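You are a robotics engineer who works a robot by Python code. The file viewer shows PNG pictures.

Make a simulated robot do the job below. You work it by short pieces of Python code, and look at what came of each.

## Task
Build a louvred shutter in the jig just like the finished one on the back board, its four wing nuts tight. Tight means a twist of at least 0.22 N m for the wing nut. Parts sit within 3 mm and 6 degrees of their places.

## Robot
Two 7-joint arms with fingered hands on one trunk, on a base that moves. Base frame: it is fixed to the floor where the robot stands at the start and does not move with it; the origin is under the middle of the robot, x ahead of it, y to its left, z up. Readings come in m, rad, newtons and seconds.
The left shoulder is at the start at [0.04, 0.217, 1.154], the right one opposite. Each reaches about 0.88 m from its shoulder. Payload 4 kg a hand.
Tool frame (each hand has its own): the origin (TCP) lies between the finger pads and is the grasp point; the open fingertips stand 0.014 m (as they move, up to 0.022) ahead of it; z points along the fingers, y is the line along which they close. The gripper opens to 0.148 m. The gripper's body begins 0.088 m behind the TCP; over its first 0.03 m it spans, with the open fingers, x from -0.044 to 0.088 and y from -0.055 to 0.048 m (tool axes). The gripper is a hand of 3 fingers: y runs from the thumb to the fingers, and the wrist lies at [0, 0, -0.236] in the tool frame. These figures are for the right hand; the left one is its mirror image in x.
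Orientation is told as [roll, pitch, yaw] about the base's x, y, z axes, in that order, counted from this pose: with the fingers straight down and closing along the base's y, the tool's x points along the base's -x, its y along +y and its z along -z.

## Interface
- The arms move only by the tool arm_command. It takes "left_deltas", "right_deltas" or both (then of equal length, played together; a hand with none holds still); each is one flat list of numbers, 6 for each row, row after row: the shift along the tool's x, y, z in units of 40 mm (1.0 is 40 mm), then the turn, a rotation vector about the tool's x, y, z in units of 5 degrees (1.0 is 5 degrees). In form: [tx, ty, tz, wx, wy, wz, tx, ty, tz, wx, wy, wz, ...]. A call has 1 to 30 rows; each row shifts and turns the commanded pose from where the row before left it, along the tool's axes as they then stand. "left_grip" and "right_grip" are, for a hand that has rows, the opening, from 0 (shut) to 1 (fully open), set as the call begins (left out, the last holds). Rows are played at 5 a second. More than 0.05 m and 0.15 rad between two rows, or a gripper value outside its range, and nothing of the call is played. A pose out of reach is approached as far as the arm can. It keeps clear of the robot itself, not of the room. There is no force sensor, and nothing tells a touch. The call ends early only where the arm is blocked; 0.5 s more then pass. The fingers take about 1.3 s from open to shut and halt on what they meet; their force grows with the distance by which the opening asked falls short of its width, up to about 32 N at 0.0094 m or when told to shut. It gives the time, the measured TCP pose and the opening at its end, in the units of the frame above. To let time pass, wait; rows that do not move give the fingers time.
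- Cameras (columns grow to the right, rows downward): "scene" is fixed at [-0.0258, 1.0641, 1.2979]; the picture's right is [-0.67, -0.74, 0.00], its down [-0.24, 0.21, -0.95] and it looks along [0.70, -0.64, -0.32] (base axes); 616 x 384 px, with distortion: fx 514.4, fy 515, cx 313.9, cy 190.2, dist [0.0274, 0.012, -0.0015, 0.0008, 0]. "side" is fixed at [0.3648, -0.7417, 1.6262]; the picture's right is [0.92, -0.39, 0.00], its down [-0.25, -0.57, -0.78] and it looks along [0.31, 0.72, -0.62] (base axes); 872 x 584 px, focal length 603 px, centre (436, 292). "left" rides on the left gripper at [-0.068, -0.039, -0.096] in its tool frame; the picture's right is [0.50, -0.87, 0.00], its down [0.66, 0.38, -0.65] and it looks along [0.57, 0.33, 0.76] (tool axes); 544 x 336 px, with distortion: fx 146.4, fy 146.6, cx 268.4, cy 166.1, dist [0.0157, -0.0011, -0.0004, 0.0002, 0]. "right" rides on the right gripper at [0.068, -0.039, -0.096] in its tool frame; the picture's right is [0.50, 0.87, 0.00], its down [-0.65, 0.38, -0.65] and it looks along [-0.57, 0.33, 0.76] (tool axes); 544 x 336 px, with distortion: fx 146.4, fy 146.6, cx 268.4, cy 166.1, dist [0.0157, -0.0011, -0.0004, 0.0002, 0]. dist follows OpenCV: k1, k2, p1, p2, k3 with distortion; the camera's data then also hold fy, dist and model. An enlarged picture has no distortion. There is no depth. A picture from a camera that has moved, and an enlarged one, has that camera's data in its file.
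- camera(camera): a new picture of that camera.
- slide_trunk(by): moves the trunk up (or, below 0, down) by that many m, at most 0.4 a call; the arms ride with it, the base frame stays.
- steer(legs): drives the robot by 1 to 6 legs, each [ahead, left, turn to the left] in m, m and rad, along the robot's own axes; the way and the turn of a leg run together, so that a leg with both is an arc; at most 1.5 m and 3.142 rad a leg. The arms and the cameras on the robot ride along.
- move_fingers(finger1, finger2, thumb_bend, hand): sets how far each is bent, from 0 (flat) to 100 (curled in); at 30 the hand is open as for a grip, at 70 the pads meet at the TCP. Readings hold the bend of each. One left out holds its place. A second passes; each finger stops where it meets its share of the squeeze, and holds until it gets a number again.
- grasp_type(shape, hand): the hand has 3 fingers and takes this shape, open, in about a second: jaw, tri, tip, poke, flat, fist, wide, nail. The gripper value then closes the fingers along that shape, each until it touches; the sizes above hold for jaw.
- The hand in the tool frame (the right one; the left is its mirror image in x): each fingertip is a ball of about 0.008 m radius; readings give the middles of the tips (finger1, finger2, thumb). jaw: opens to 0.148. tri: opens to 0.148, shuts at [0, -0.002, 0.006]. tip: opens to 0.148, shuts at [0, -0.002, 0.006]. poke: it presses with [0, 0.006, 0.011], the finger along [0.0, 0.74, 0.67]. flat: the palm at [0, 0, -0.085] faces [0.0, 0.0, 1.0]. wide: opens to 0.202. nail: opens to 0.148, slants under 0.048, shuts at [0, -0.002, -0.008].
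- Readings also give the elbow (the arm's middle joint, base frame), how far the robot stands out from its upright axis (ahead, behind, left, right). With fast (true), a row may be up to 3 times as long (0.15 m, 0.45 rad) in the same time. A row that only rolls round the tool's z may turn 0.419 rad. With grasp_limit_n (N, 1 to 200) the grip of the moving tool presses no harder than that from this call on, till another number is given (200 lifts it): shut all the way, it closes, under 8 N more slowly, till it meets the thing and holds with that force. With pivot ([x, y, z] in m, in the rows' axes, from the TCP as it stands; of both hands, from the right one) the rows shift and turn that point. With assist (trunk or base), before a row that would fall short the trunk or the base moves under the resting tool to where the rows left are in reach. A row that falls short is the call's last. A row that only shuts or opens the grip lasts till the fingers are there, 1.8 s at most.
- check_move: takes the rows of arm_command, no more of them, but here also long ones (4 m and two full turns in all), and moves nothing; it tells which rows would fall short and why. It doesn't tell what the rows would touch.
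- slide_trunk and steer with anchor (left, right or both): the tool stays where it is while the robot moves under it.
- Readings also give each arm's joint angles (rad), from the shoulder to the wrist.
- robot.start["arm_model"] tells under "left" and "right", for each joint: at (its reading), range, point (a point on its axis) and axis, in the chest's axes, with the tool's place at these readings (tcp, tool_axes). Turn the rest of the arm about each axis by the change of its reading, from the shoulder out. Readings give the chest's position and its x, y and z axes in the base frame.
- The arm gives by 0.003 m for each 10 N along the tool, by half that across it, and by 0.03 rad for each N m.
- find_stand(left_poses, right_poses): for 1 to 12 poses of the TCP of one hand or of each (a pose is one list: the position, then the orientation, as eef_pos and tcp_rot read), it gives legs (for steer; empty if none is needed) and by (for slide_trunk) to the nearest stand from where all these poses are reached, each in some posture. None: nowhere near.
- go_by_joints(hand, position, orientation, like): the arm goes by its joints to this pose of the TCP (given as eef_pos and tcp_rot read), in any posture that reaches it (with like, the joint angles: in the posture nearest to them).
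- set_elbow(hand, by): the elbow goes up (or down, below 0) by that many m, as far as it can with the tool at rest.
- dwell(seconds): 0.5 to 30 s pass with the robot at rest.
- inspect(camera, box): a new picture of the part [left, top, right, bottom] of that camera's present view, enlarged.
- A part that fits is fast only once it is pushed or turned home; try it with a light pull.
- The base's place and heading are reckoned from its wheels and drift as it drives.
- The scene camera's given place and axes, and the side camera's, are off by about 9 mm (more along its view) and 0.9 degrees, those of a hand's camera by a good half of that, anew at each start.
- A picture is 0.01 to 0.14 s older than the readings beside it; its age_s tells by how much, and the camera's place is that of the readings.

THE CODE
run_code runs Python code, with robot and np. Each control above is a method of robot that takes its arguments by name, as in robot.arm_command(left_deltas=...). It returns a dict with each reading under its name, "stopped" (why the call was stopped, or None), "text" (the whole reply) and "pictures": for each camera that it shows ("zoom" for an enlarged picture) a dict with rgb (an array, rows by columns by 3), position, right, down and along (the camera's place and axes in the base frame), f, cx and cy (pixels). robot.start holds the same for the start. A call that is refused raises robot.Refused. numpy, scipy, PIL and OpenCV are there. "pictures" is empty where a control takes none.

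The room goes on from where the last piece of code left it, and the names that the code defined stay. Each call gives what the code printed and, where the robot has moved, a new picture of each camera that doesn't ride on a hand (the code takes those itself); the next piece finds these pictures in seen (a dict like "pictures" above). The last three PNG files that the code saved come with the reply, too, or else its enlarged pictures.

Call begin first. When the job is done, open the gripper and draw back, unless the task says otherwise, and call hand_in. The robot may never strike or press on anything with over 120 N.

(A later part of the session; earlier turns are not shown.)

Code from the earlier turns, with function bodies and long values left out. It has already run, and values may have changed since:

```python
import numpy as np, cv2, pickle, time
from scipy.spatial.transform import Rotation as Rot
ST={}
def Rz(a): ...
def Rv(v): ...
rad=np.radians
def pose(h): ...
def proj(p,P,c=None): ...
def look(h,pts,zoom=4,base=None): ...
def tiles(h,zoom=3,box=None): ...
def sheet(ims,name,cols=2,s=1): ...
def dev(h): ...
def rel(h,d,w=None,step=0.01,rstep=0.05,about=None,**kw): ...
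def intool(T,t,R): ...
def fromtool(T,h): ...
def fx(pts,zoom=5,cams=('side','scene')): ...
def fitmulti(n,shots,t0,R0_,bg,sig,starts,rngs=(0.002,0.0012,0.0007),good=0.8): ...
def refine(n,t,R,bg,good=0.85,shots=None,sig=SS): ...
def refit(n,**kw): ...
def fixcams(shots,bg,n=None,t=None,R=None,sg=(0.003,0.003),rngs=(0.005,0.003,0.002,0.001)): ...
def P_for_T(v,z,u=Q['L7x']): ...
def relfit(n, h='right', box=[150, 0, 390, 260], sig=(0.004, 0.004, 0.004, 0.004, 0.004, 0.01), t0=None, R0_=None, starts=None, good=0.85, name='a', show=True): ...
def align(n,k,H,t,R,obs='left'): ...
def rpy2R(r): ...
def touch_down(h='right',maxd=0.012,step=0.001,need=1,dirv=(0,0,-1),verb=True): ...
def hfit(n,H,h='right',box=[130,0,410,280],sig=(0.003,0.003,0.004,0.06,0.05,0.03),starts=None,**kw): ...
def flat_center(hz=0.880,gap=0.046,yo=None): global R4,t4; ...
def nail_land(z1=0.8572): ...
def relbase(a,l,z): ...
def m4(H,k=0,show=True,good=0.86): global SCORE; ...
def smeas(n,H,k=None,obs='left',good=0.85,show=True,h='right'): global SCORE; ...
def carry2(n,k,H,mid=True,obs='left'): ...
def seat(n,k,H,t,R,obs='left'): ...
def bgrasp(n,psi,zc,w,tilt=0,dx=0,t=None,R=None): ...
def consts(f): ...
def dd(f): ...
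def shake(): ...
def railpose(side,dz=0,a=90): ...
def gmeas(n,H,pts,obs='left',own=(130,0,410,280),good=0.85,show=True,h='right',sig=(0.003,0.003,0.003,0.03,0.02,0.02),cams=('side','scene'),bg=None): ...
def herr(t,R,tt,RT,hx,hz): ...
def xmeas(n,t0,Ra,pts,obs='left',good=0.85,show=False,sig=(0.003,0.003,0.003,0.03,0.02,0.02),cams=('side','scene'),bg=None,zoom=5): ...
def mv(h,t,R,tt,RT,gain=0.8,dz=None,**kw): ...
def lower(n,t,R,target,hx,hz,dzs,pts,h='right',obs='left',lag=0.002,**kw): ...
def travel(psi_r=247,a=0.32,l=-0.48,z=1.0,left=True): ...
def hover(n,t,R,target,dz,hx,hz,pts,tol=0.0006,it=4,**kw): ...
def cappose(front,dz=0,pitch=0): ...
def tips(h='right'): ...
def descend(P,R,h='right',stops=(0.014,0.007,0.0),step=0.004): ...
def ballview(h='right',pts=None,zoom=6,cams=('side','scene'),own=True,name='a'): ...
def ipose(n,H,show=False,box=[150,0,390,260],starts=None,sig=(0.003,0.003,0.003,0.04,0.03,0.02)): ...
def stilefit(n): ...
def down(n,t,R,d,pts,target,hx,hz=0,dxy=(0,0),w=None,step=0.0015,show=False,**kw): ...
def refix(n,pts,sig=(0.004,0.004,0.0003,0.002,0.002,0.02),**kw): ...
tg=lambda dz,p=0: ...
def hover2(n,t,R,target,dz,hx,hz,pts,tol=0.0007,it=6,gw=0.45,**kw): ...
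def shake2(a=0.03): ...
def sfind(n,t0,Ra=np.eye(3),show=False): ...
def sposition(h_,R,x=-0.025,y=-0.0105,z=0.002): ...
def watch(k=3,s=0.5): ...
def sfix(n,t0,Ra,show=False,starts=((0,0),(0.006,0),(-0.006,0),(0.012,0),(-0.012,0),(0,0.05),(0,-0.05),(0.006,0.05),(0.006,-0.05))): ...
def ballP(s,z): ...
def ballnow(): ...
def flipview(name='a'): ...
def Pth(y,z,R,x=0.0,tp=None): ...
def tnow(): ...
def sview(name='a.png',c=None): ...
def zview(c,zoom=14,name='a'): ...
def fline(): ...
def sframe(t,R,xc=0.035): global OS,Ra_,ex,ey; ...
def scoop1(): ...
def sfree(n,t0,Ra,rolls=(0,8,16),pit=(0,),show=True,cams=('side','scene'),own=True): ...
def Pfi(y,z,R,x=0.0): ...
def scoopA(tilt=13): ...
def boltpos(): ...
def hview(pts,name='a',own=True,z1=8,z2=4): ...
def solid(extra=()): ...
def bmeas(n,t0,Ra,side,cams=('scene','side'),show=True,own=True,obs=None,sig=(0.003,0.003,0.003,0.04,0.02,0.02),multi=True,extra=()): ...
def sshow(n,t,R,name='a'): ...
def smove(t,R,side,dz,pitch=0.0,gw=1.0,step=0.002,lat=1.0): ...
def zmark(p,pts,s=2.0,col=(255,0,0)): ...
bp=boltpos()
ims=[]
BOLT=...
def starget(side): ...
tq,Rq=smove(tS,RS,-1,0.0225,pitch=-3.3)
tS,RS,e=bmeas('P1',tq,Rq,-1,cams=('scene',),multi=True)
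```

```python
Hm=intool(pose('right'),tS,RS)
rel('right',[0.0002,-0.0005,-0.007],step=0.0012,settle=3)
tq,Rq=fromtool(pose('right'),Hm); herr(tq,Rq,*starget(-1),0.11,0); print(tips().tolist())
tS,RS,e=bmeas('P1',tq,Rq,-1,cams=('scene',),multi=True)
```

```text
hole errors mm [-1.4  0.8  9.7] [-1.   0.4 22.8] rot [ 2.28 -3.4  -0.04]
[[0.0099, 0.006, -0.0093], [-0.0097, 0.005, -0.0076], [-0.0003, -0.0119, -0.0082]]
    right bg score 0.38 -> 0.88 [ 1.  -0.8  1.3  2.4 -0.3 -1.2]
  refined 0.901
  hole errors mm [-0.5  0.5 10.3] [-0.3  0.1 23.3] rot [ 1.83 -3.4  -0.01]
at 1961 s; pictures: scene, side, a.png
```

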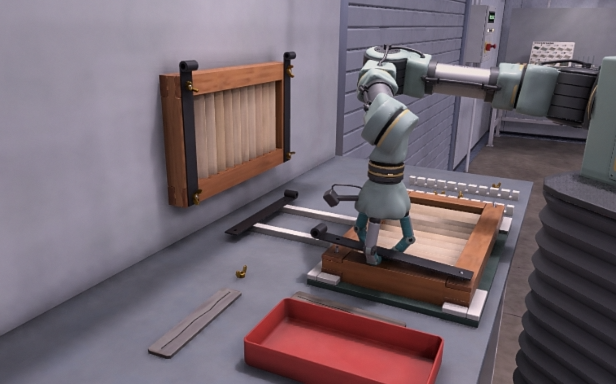

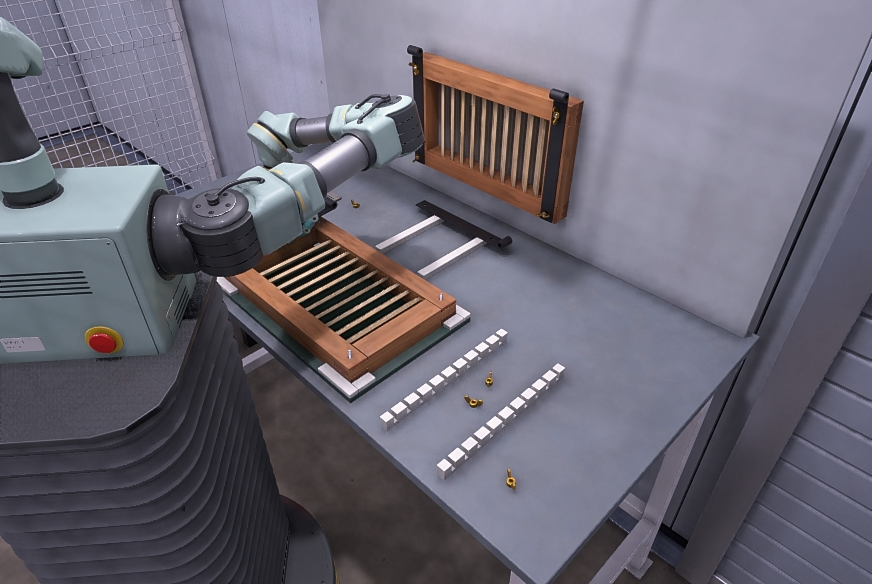

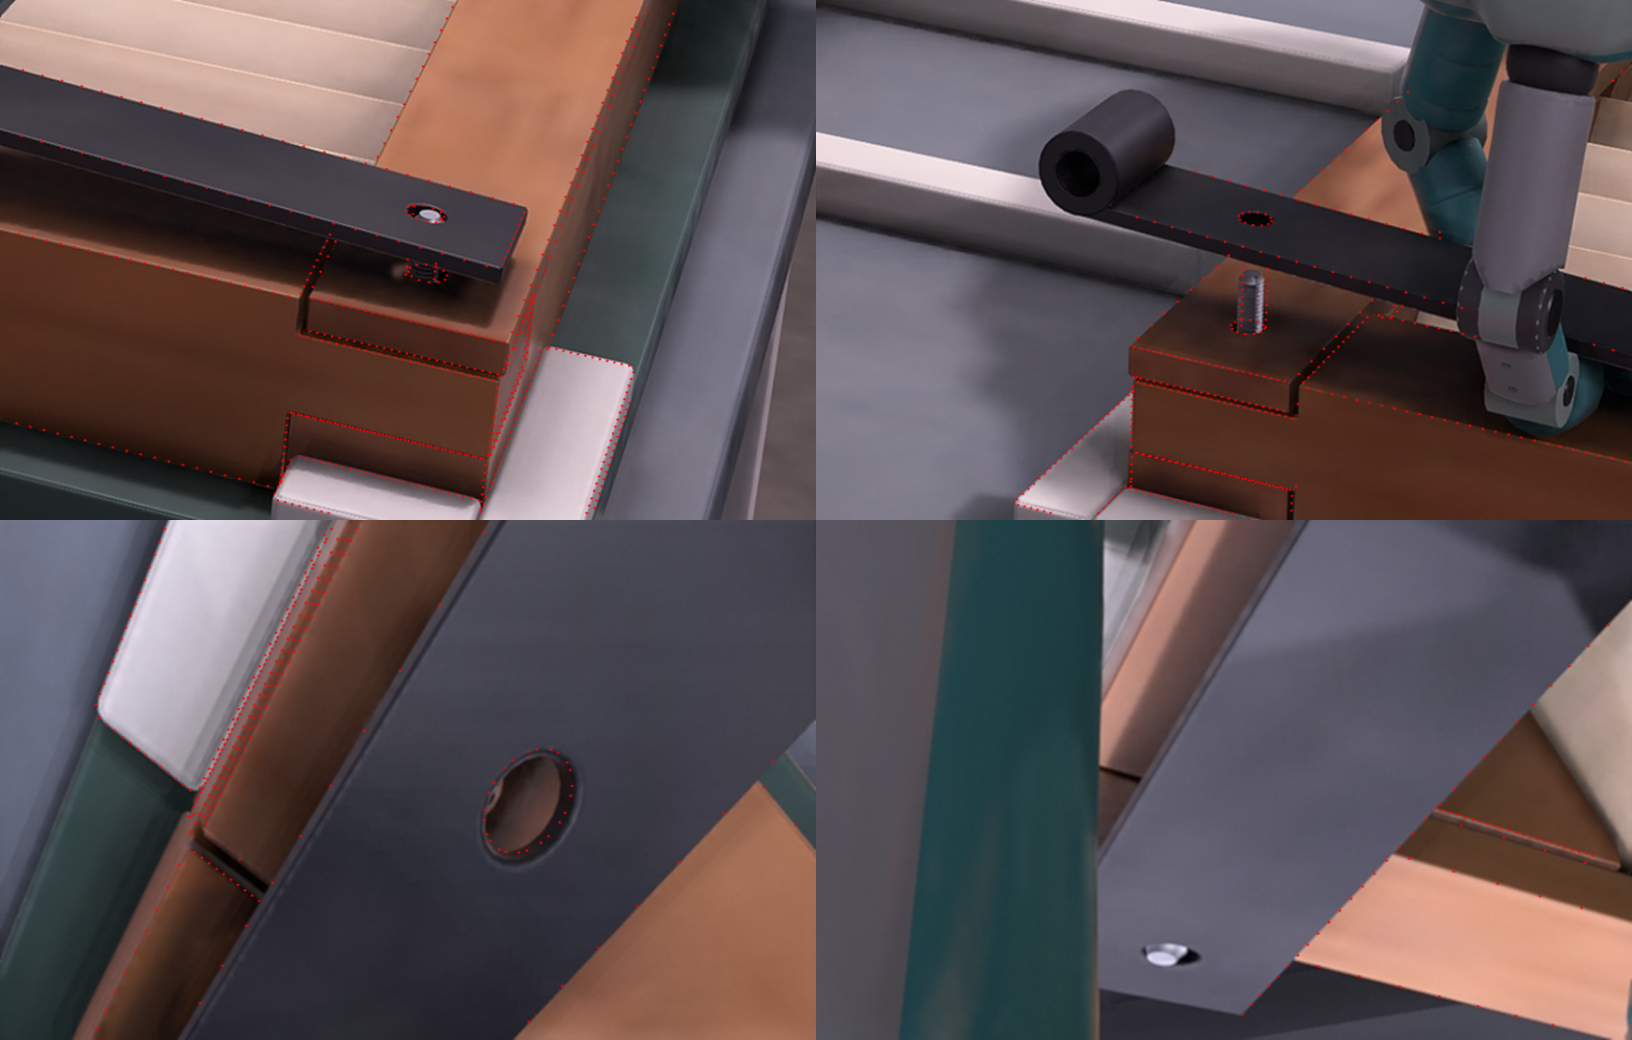

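```python
Hm=intool(pose('right'),tS,RS)
rel('right',[0.0,-0.0002,-0.003],step=0.0012,settle=3)
tq,Rq=fromtool(pose('right'),Hm); herr(tq,Rq,*starget(-1),0.11,0); print(tips().tolist(),dev('right'))
tS,RS,e=bmeas('P1',tq,Rq,-1,cams=('scene',),multi=True,show=False)
Hm=intool(pose('right'),tS,RS)
rel('right',[0.0015,0,0],step=0.002,settle=4,grip=0.014/0.148)
tq,Rq=fromtool(pose('right'),Hm); print(tips().tolist(),dev('right'),ST['right_opening'])
tS,RS,e=bmeas('P1',tS,RS,-1,cams=('scene',),multi=True,sig=(0.003,0.003,0.003,0.1,0.02,0.02))
print(np.round(intool(pose('right'),tS+RS@[0.035,0,0],RS)[0]*1000,1))
```

```text
hole errors mm [-0.6 -0.1 10.5] [-0.3 -0.5 23.5] rot [ 2.   -3.4  -0.01]
[[0.0099, 0.006, -0.0093], [-0.0085, 0.0063, -0.0087], [0.0008, -0.0113, -0.0088]] (array([-1.9,  1.6,  5.6]), array([-0.3,  5.2,  2.1]))
    right bg score 0.70 -> 0.69 [0. 0. 0. 0. 0. 0.]
  refined 0.914
  hole errors mm [ 0.2  0.  10.6] [-0.1 -0.3 22.2] rot [ 2.05 -3.03  0.14]
[[0.0129, 0.0077, -0.0096], [-0.0116, 0.0077, -0.0092], [-0.0006, -0.0167, -0.0089]] (array([-3.2,  1.8,  5.8]), array([0.7, 6.2, 3.1])) 0.0162
    right bg score 0.63 -> 0.66 [  3.   -0.9   1.2   0.5  24.5 -17.1]
  refined 0.859
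  hole errors mm [-4.9 -0.3 12.9] [-3.  -0.4 19. ] rot [ 6.98 -1.63 -0.4 ]
[  0.2 -11.  -16.4]
at 1964 s; pictures: scene, side, a.png
```

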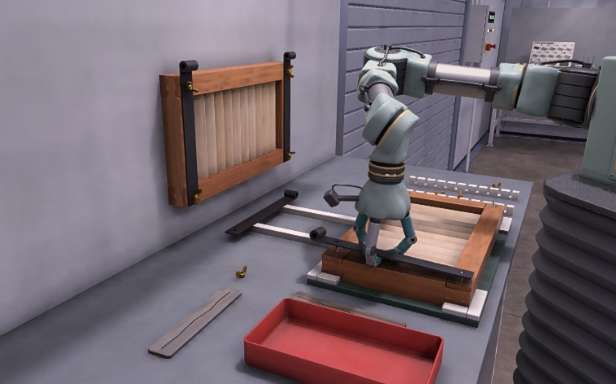

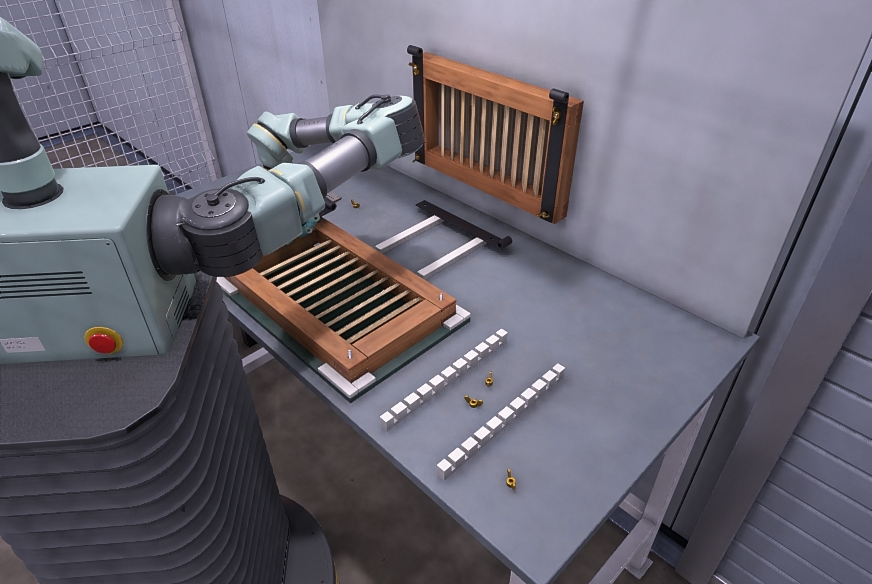

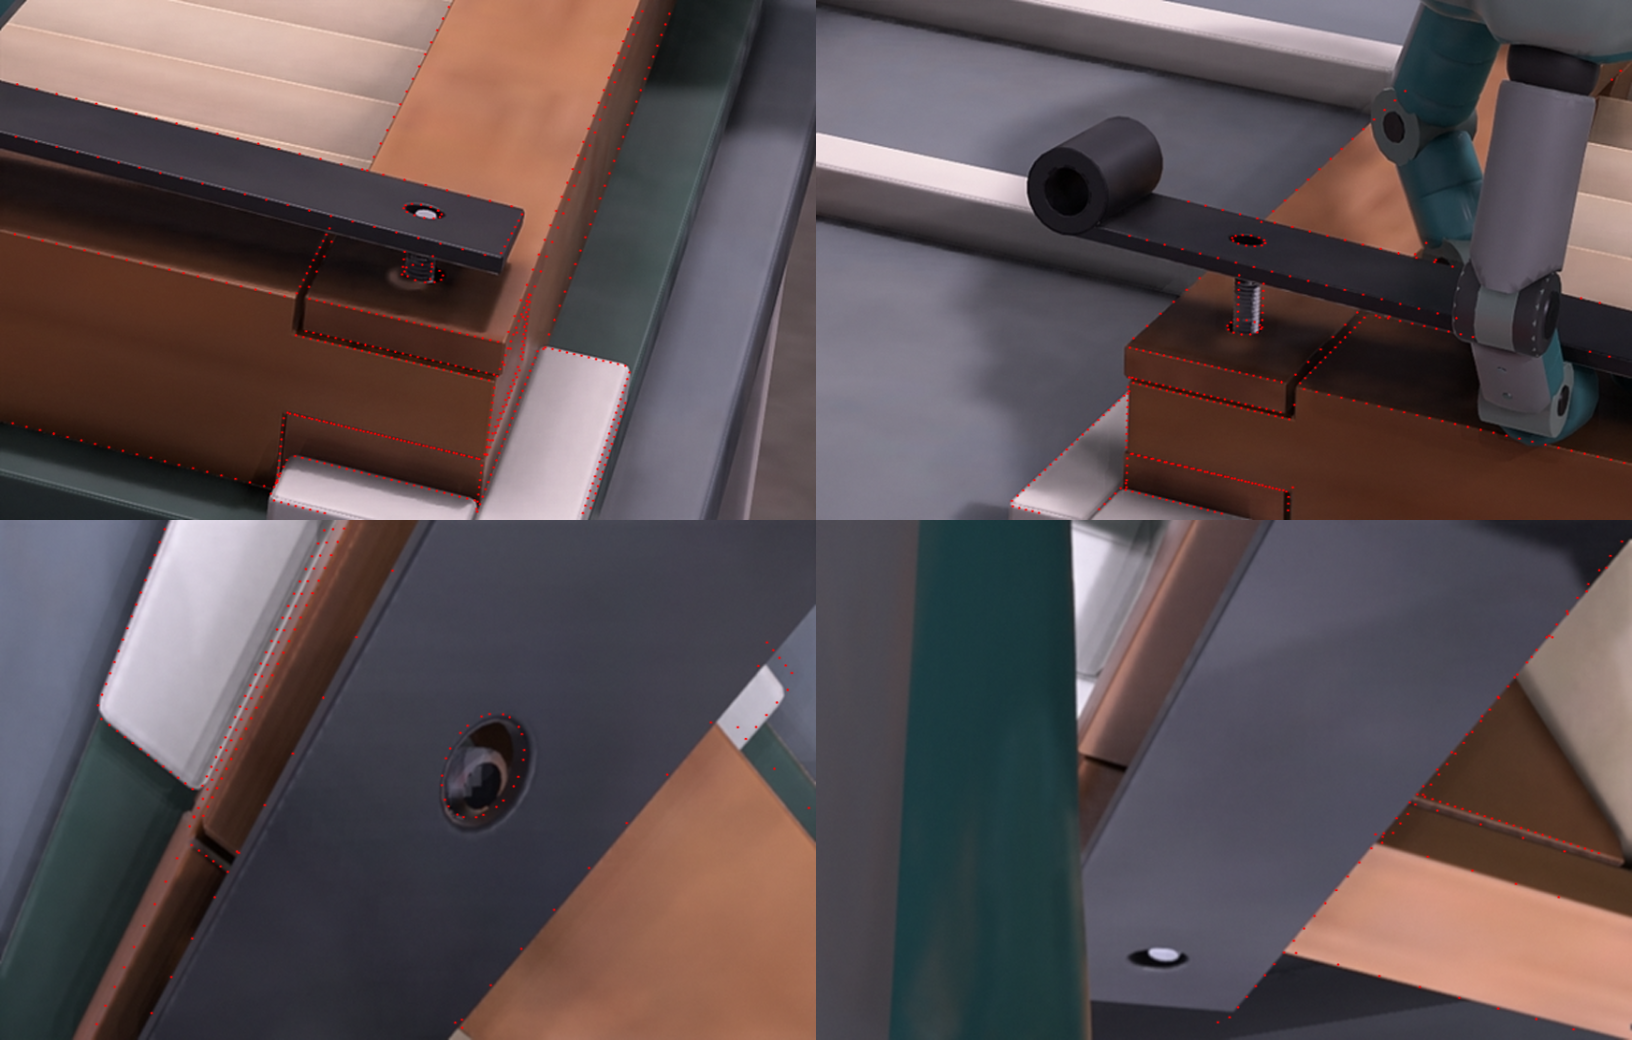

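```python
DP0=np.array([1.0,-0.8,1.0,2,0,-1.5])/1000
def bmeas(n,t0,Ra,side,cams=('scene','side'),show=True,own=True,obs=None,sig=(0.003,0.003,0.003,0.04,0.02,0.02),multi=True,extra=()):
    global DP0
    bg=solid(extra)
    pts=[t0+Ra@np.array(p) for p in [(-0.11,0,-0.008),(0.115,0,-0.008)]]
    sh=fx(pts=pts,zoom=6,cams=cams)
    hs=[]
    if own: hs.append(tiles('right',zoom=3,box=(130,0,410,280))+look('right',pts[0]+[0,0.01,-0.01],zoom=6))
    if obs: hs.append(look(obs,pts[0],zoom=3)+look(obs,pts[1],zoom=3))
    for s in hs:
        for p in s: p['dp']=DP0.copy() if p['cam']=='right' else np.zeros(6)
    sh=sh+hs
    fixcams(hs,bg,n,t0,Ra,sg=(0.0015,0.002),rngs=(0.002,0.0015,0.001,0.0006))
    st=[(0,0,0,0,0,0),(0.002,0,0,0,0,0),(-0.002,0,0,0,0,0),(0,0.002,0,0,0,0),(0,-0.002,0,0,0,0),(0,0,0.002,0,0,0),(0,0,-0.002,0,0,0),(0,0,-0.002,0.1,0,0),(0,0,-0.002,-0.1,0,0)] if multi else [(0,0,0,0,0,0)]
    r=fitmulti(n,sh,t0,Ra,bg,sig,st,(0.003,0.0015,0.0007),0.88)
    t,R=r[0][1],r[0][2]
    a=refine(n,t,R,bg,0.85,shots=sh,sig=sig)
    t,R=a[1],a[2]
    globals()['LASTS']=sh; globals()['LASTB']=bg
    if show: sshow(n,t,R)
    tt,RT=starget(side)
    e=herr(t,R,tt,RT,0.11,0.0)
    print('  in tool',np.round(intool(pose('right'),t+R@[0.035,0,0],R)[0]*1000,1),np.round(tips()*1000,1).tolist(),dev('right')[0])
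    return t,R,e
P,R=pose('right')
rel('right',[0.0005,0,0.003],w=np.array([rad(2.2),0,0]),about=P+[0,0,0.012],step=0.0015,rstep=0.015,settle=3)
tq=starget(-1)[0]+[-0.001,0,0.0155]; Rq=starget(-1)[1]@Rv([rad(5),rad(-3.8),0])
tS,RS,e=bmeas('P1',tq,Rq,-1,cams=('scene',),sig=(0.003,0.003,0.003,0.1,0.02,0.02))
```

```text
right bg score 0.61 -> 0.76 [ 1.3 -1.4  0.3  1.3  0.4  0.7]
  refined 0.891
  hole errors mm [-0.8  0.3  8.2] [-1.2 -0.1 21. ] rot [ 7.37 -3.32  0.32]
  in tool [  1.3  -9.4 -16.6] [[12.2, 6.8, -9.2], [-10.7, 6.0, -9.9], [1.0, -13.8, -8.4]] [-2.6  1.   2.4]
at 1965 s; pictures: scene, side, a.png
```

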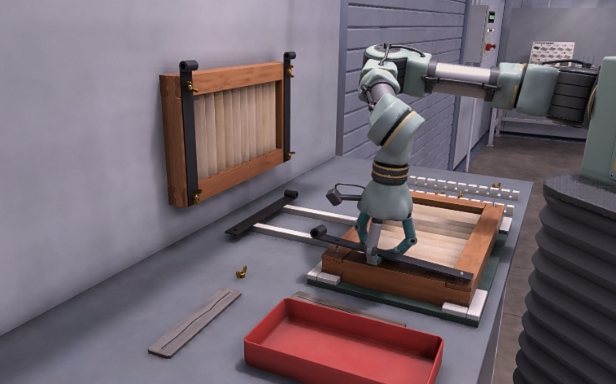

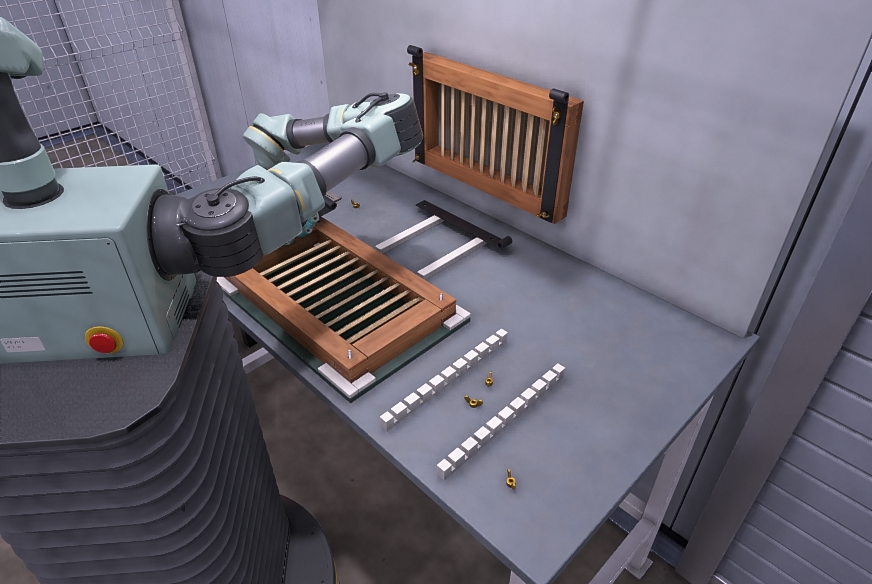

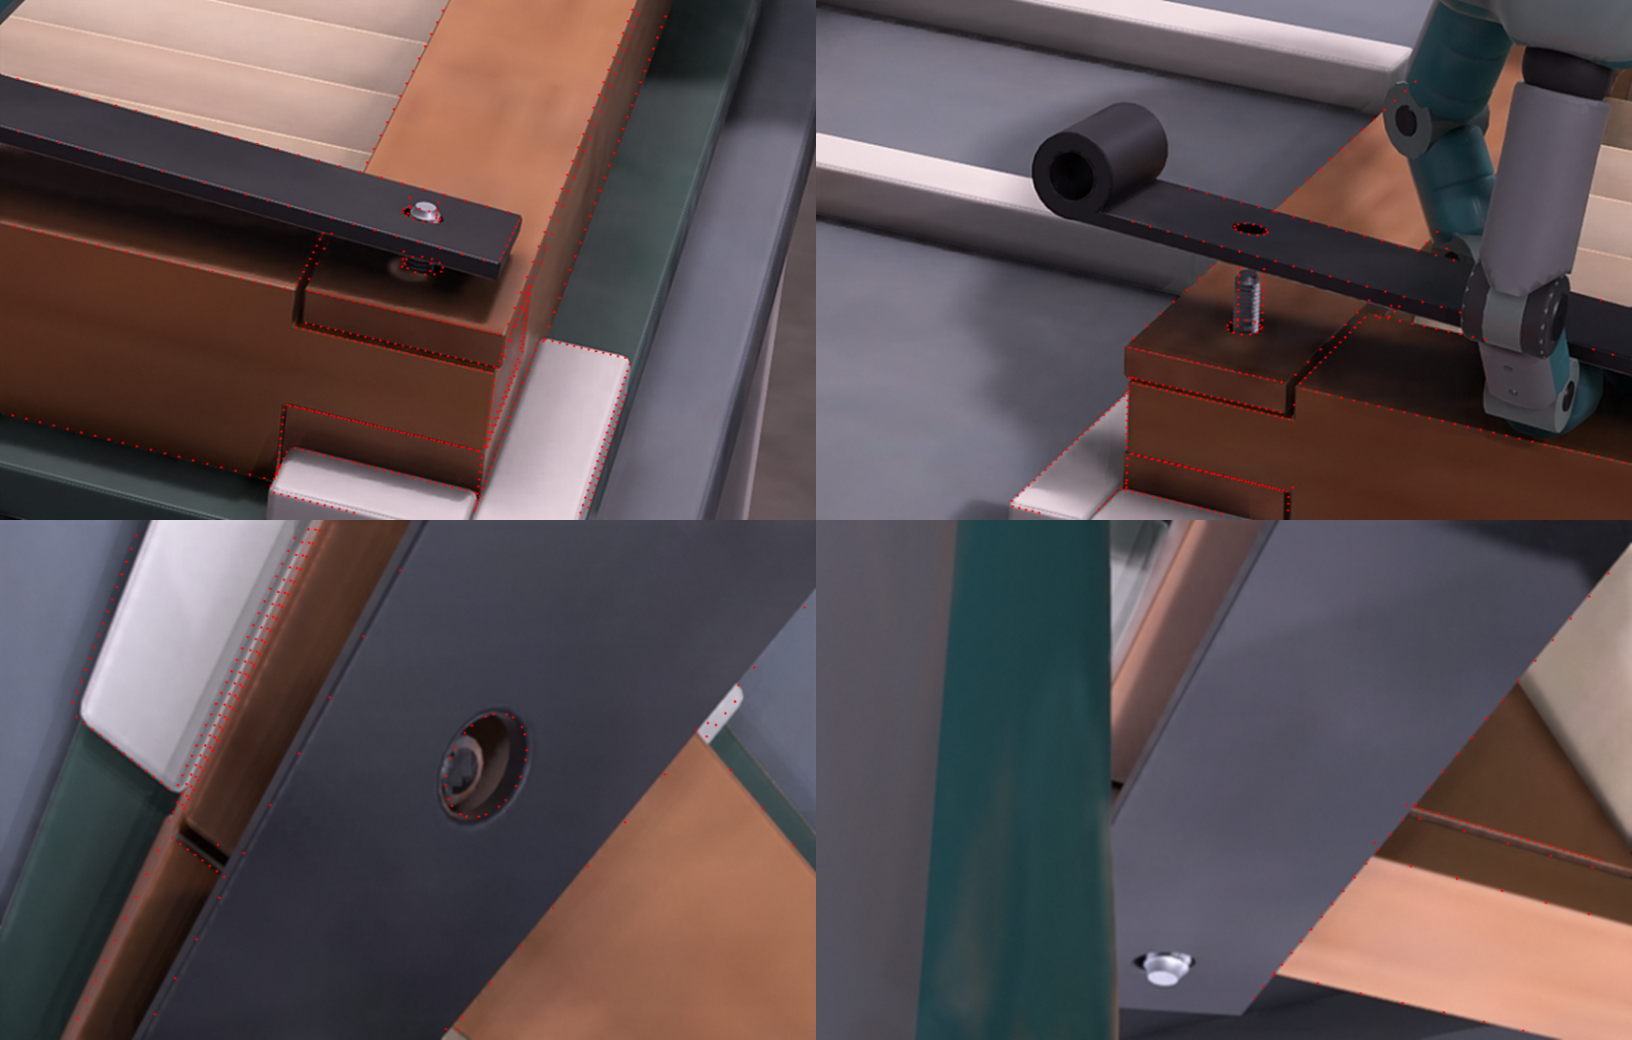

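```python
rel('right',[0.002,0,0.0005],step=0.0015,settle=2)
rel('right',[0.0015,0,0],step=0.0015,settle=0)
rel('right',[0.0015,0,0],step=0.0015,settle=4,grip=0.020/0.148)
tS,RS,e=bmeas('P1',tS+[0.001,0,-0.001],RS@Rv([rad(4),0,rad(-0.6)]),-1,cams=('scene',),sig=(0.003,0.003,0.003,0.1,0.02,0.02))
```

```text
right bg score 0.48 -> 0.78 [ 1.4 -1.  -0.1  1.   5.9 -1.5]
  refined 0.803
  hole errors mm [-1.4  0.2  7.7] [-2.1 -0.2 19.3] rot [20.17 -2.95  0.71]
  in tool [  0.9 -17.  -13.7] [[16.2, 9.1, -7.8], [-15.1, 9.1, -9.7], [-0.7, -17.7, -8.0]] [-0.8  1.3  3.5]
at 1968 s; pictures: scene, side, a.png
```

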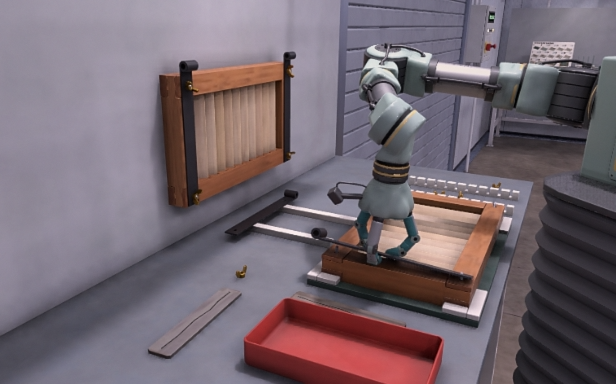

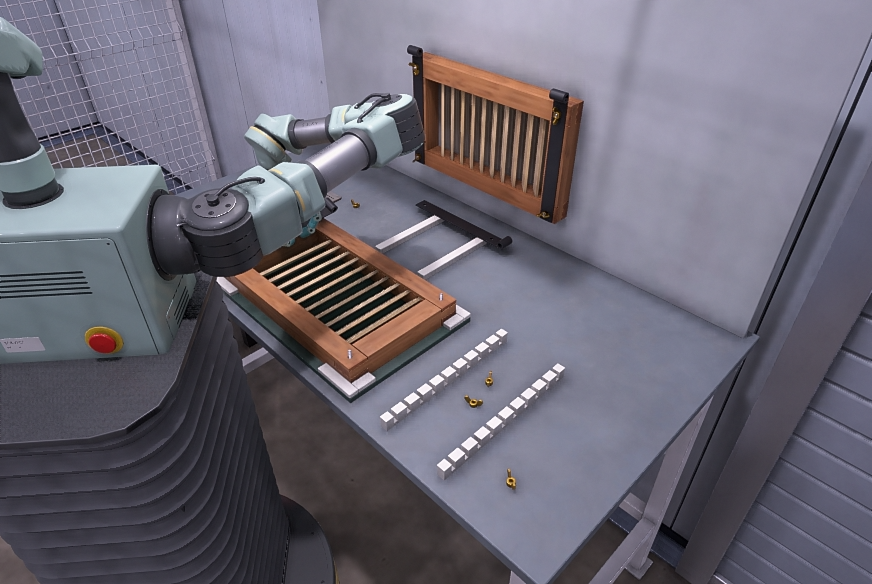

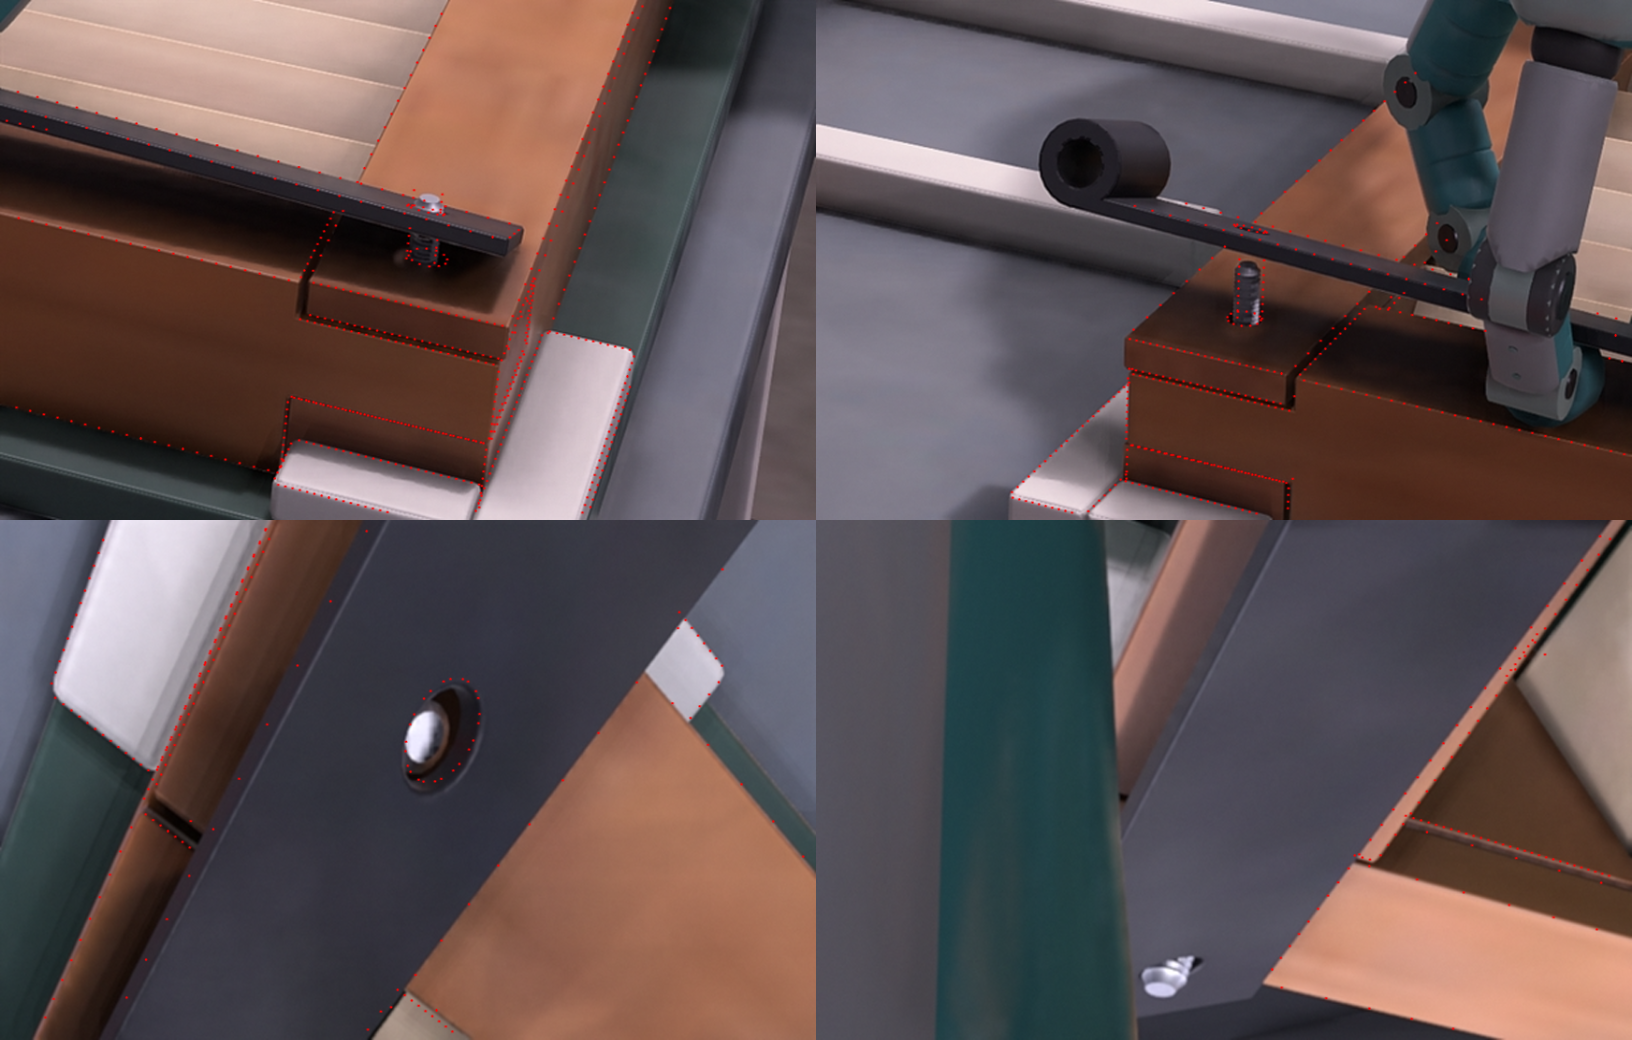

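```python
def stroke(a=0.007,du=0.0,n=1,dz=0.0):
    for i in range(n):
        rel('right',[du/n*0.25,a,dz/n*0.25],step=0.003,settle=0)
        rel('right',[du/n*0.5,-2*a,dz/n*0.5],step=0.003,settle=0)
        rel('right',[du/n*0.25,a,dz/n*0.25],step=0.003,settle=0 if i<n-1 else 3)
stroke(0.007,du=-0.001,n=1,dz=0.0007)
tS,RS,e=bmeas('P1',tS,RS@Rv([rad(-3),0,0]),-1,cams=('scene',),sig=(0.003,0.003,0.003,0.1,0.02,0.02))
```

```text
right bg score 0.51 -> 0.78 [ 1.8 -0.8  0.1  2.7  0.9 -1.1]
  refined 0.89
  hole errors mm [-1.4  0.2  7.8] [ 1.5 -0.1 18.2] rot [21.07 -2.81 -0.25]
  in tool [  2.6 -13.6 -12.1] [[15.6, 9.2, -8.7], [-16.7, 8.7, -7.7], [0.4, -17.5, -8.2]] [-0.7 -0.5  3.6]
at 1972 s; pictures: scene, side, a.png
```

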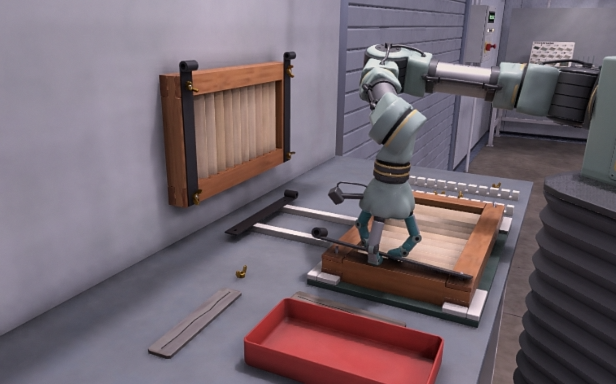

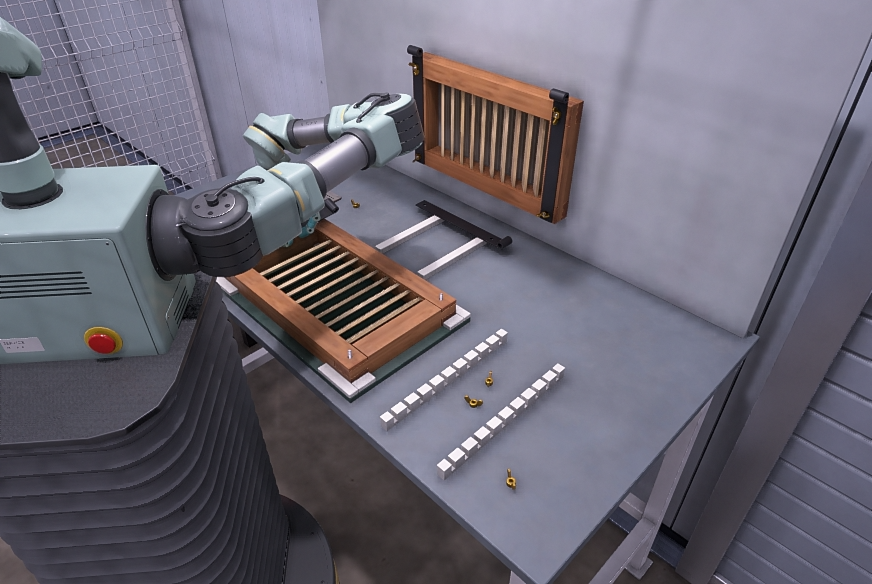

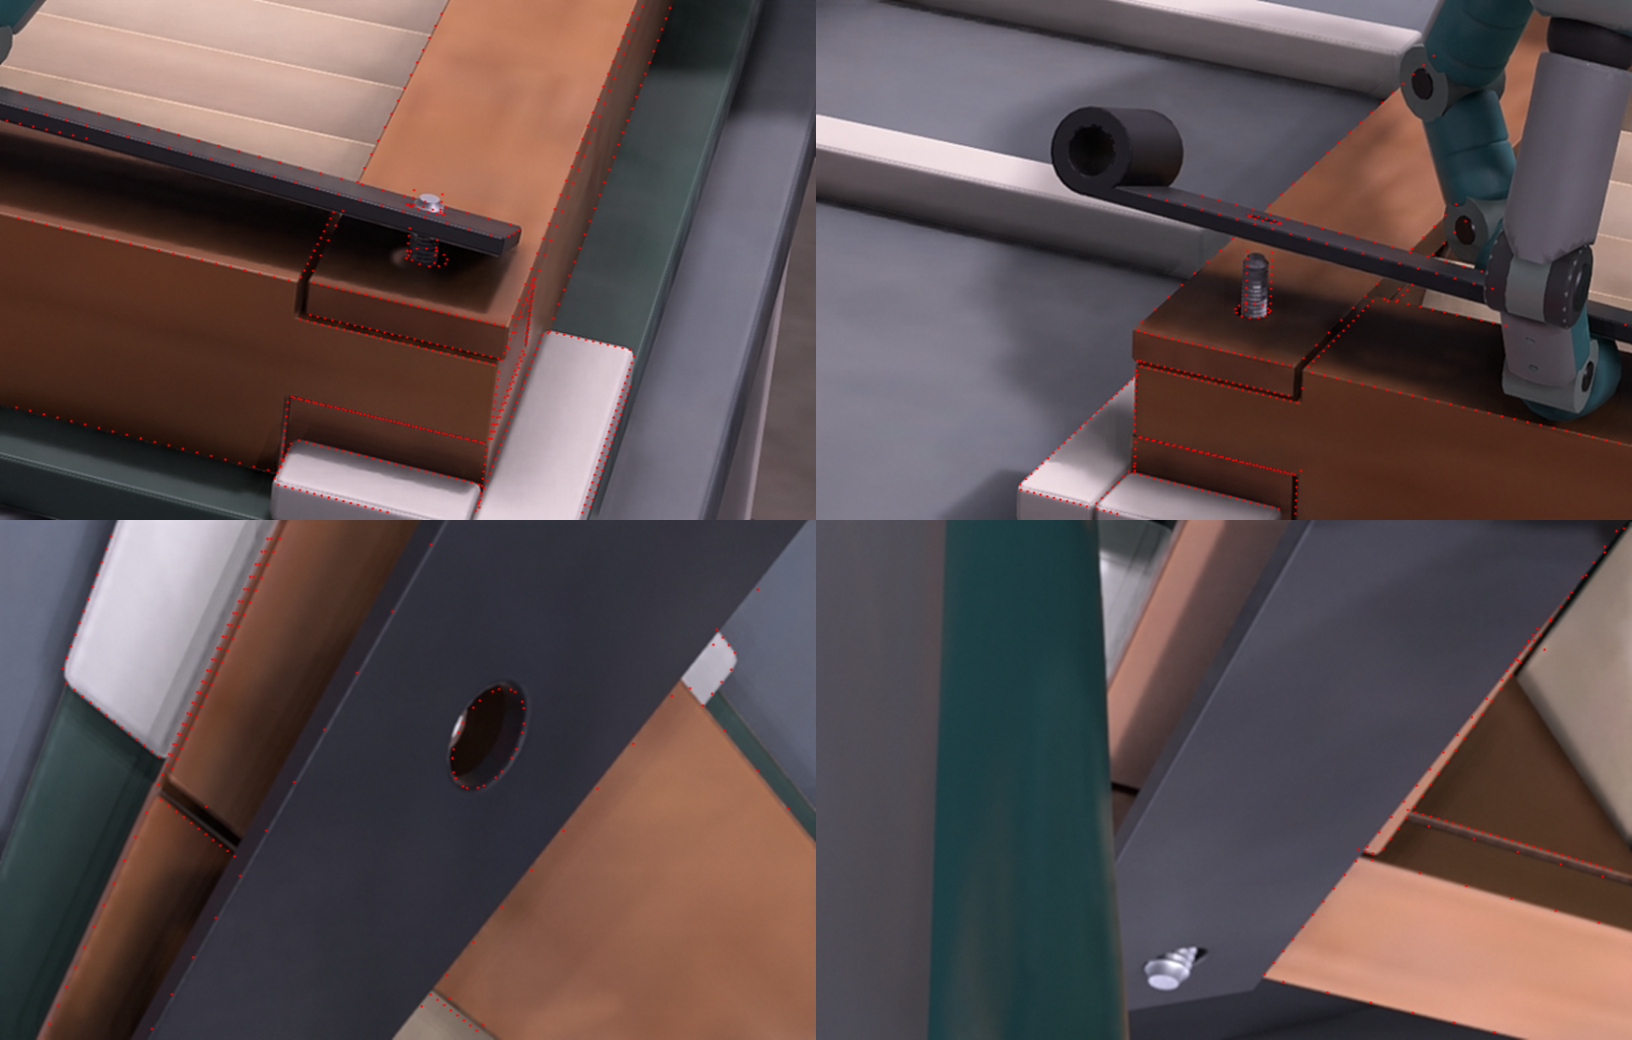

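```python
def stroke(a=0.007,du=0.0,n=1,dz=0.0,g=None):
    for i in range(n):
        rel('right',[du/n*0.5,a,dz/n*0.25],step=0.003,settle=0,grip=g if i==0 else None)
        rel('right',[du/n*0.5,-2*a,dz/n*0.5],step=0.003,settle=0)
        rel('right',[0,a,dz/n*0.25],step=0.003,settle=0 if i<n-1 else 3)
stroke(0.007,du=-0.0025,n=1,g=0.026/0.148)
tS,RS,e=bmeas('P1',tS+[-0.0005,0,-0.001],RS,-1,cams=('scene',),sig=(0.003,0.003,0.003,0.1,0.02,0.02))
```

```text
right bg score 0.59 -> 0.86 [ 1.3 -1.9 -0.3  1.8  0.9 -0.3]
  refined 0.856
  hole errors mm [-1.   1.1  7.4] [-1.7  0.9 16.3] rot [22.99 -2.27  0.65]
  in tool [  4.7 -11.1 -10.9] [[17.9, 10.3, -7.8], [-19.9, 11.0, -8.2], [-0.1, -20.6, -7.6]] [-2.6 -1.7  3.3]
at 1977 s; pictures: scene, side, a.png
```

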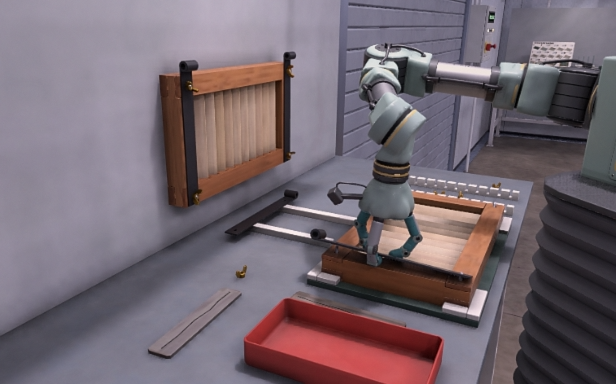

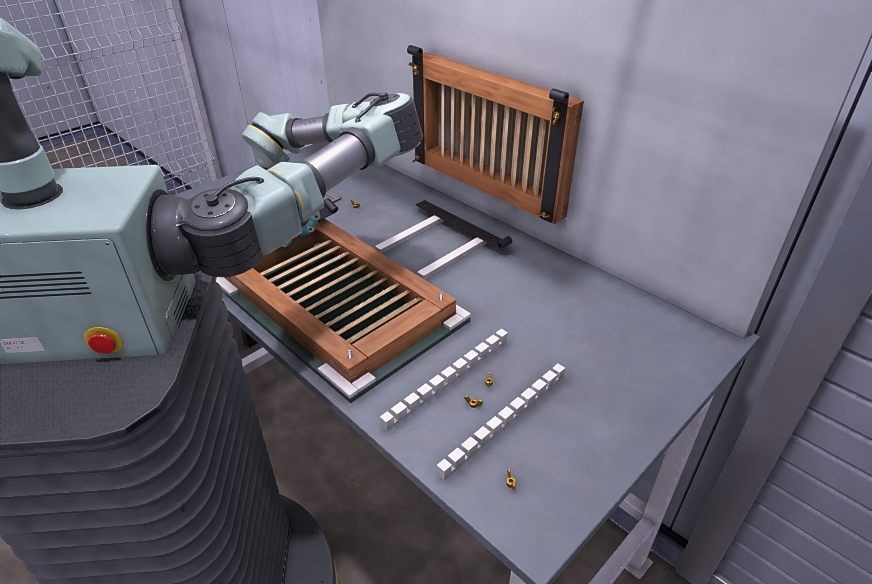

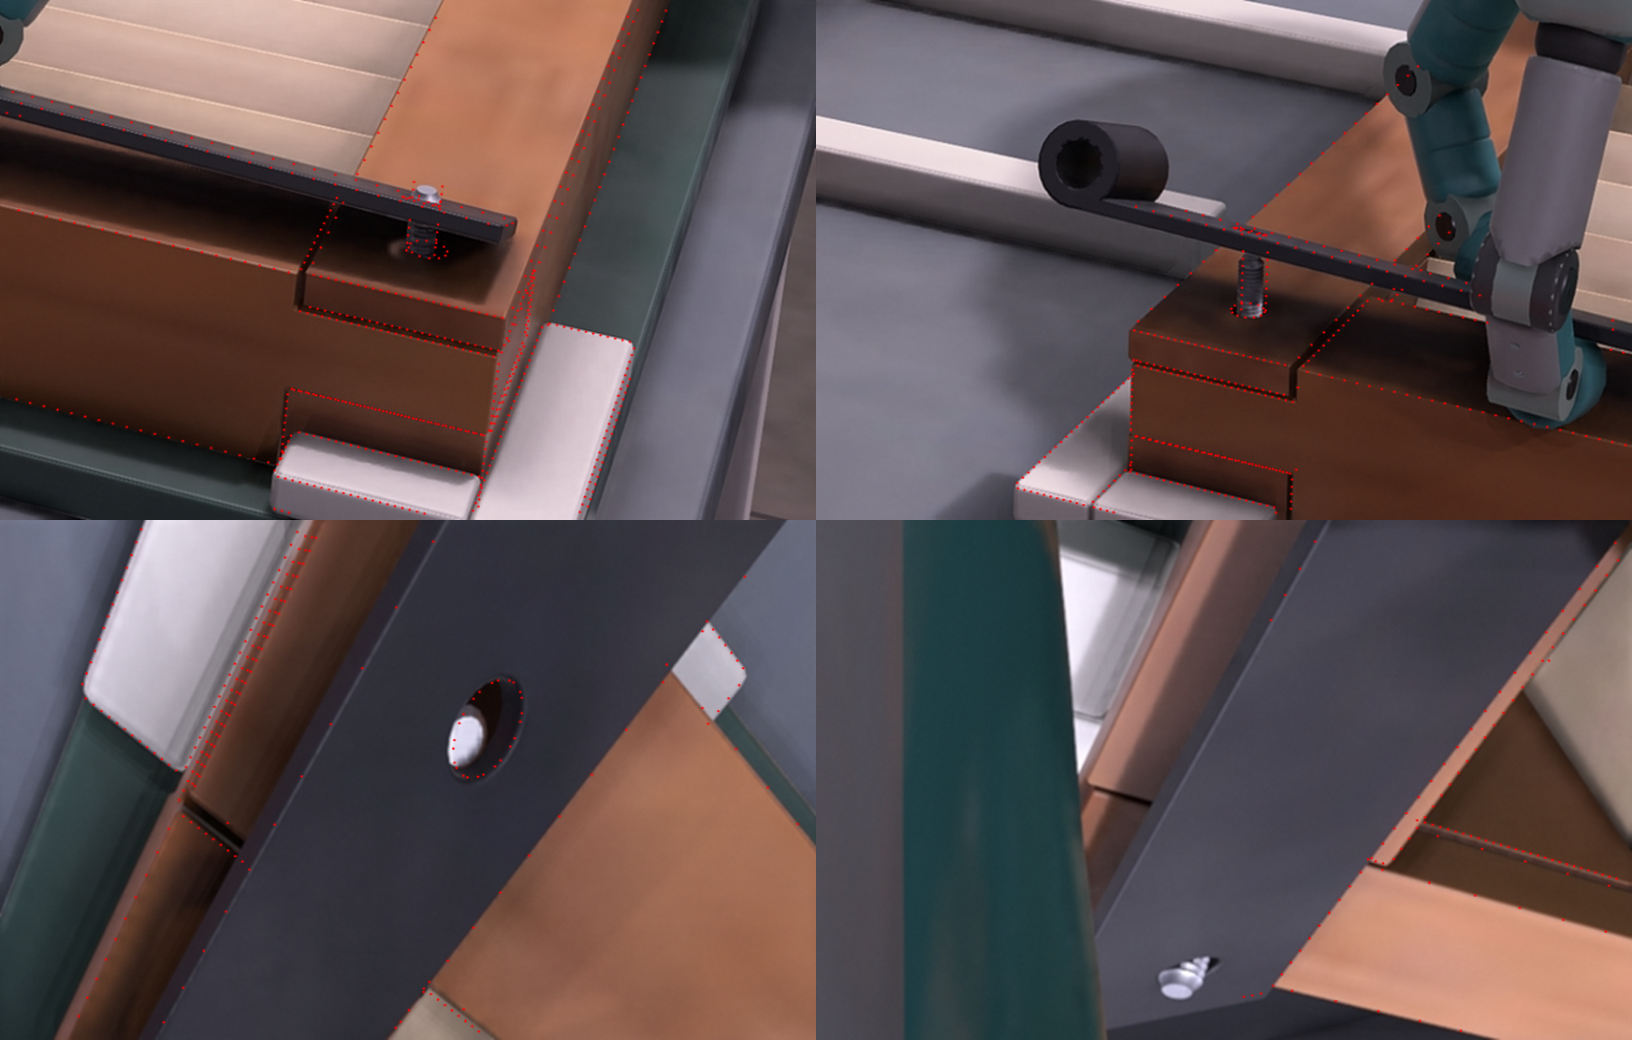

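```python
stroke(0.006,du=-0.0015,n=1,g=0.033/0.148)
tS,RS,e=bmeas('P1',tS+[0.0003,-0.0005,-0.0015],RS@Rv([rad(-2),rad(0.7),0]),-1,cams=('scene',),sig=(0.003,0.003,0.003,0.1,0.02,0.02))
```

```text
right bg score 0.80 -> 0.88 [ 1.1 -1.4  0.6  1.3  0.4 -0.2]
  refined 0.919
  hole errors mm [-1.1  1.4  7.3] [-0.5  1.4 10.6] rot [23.68 -0.88  0.04]
  in tool [  4.5 -10.8  -7.5] [[19.9, 12.4, -8.2], [-22.8, 10.7, -8.1], [0.2, -24.8, -8.5]] [-0.7 -1.3  3. ]
at 1981 s; pictures: scene, side, a.png
```

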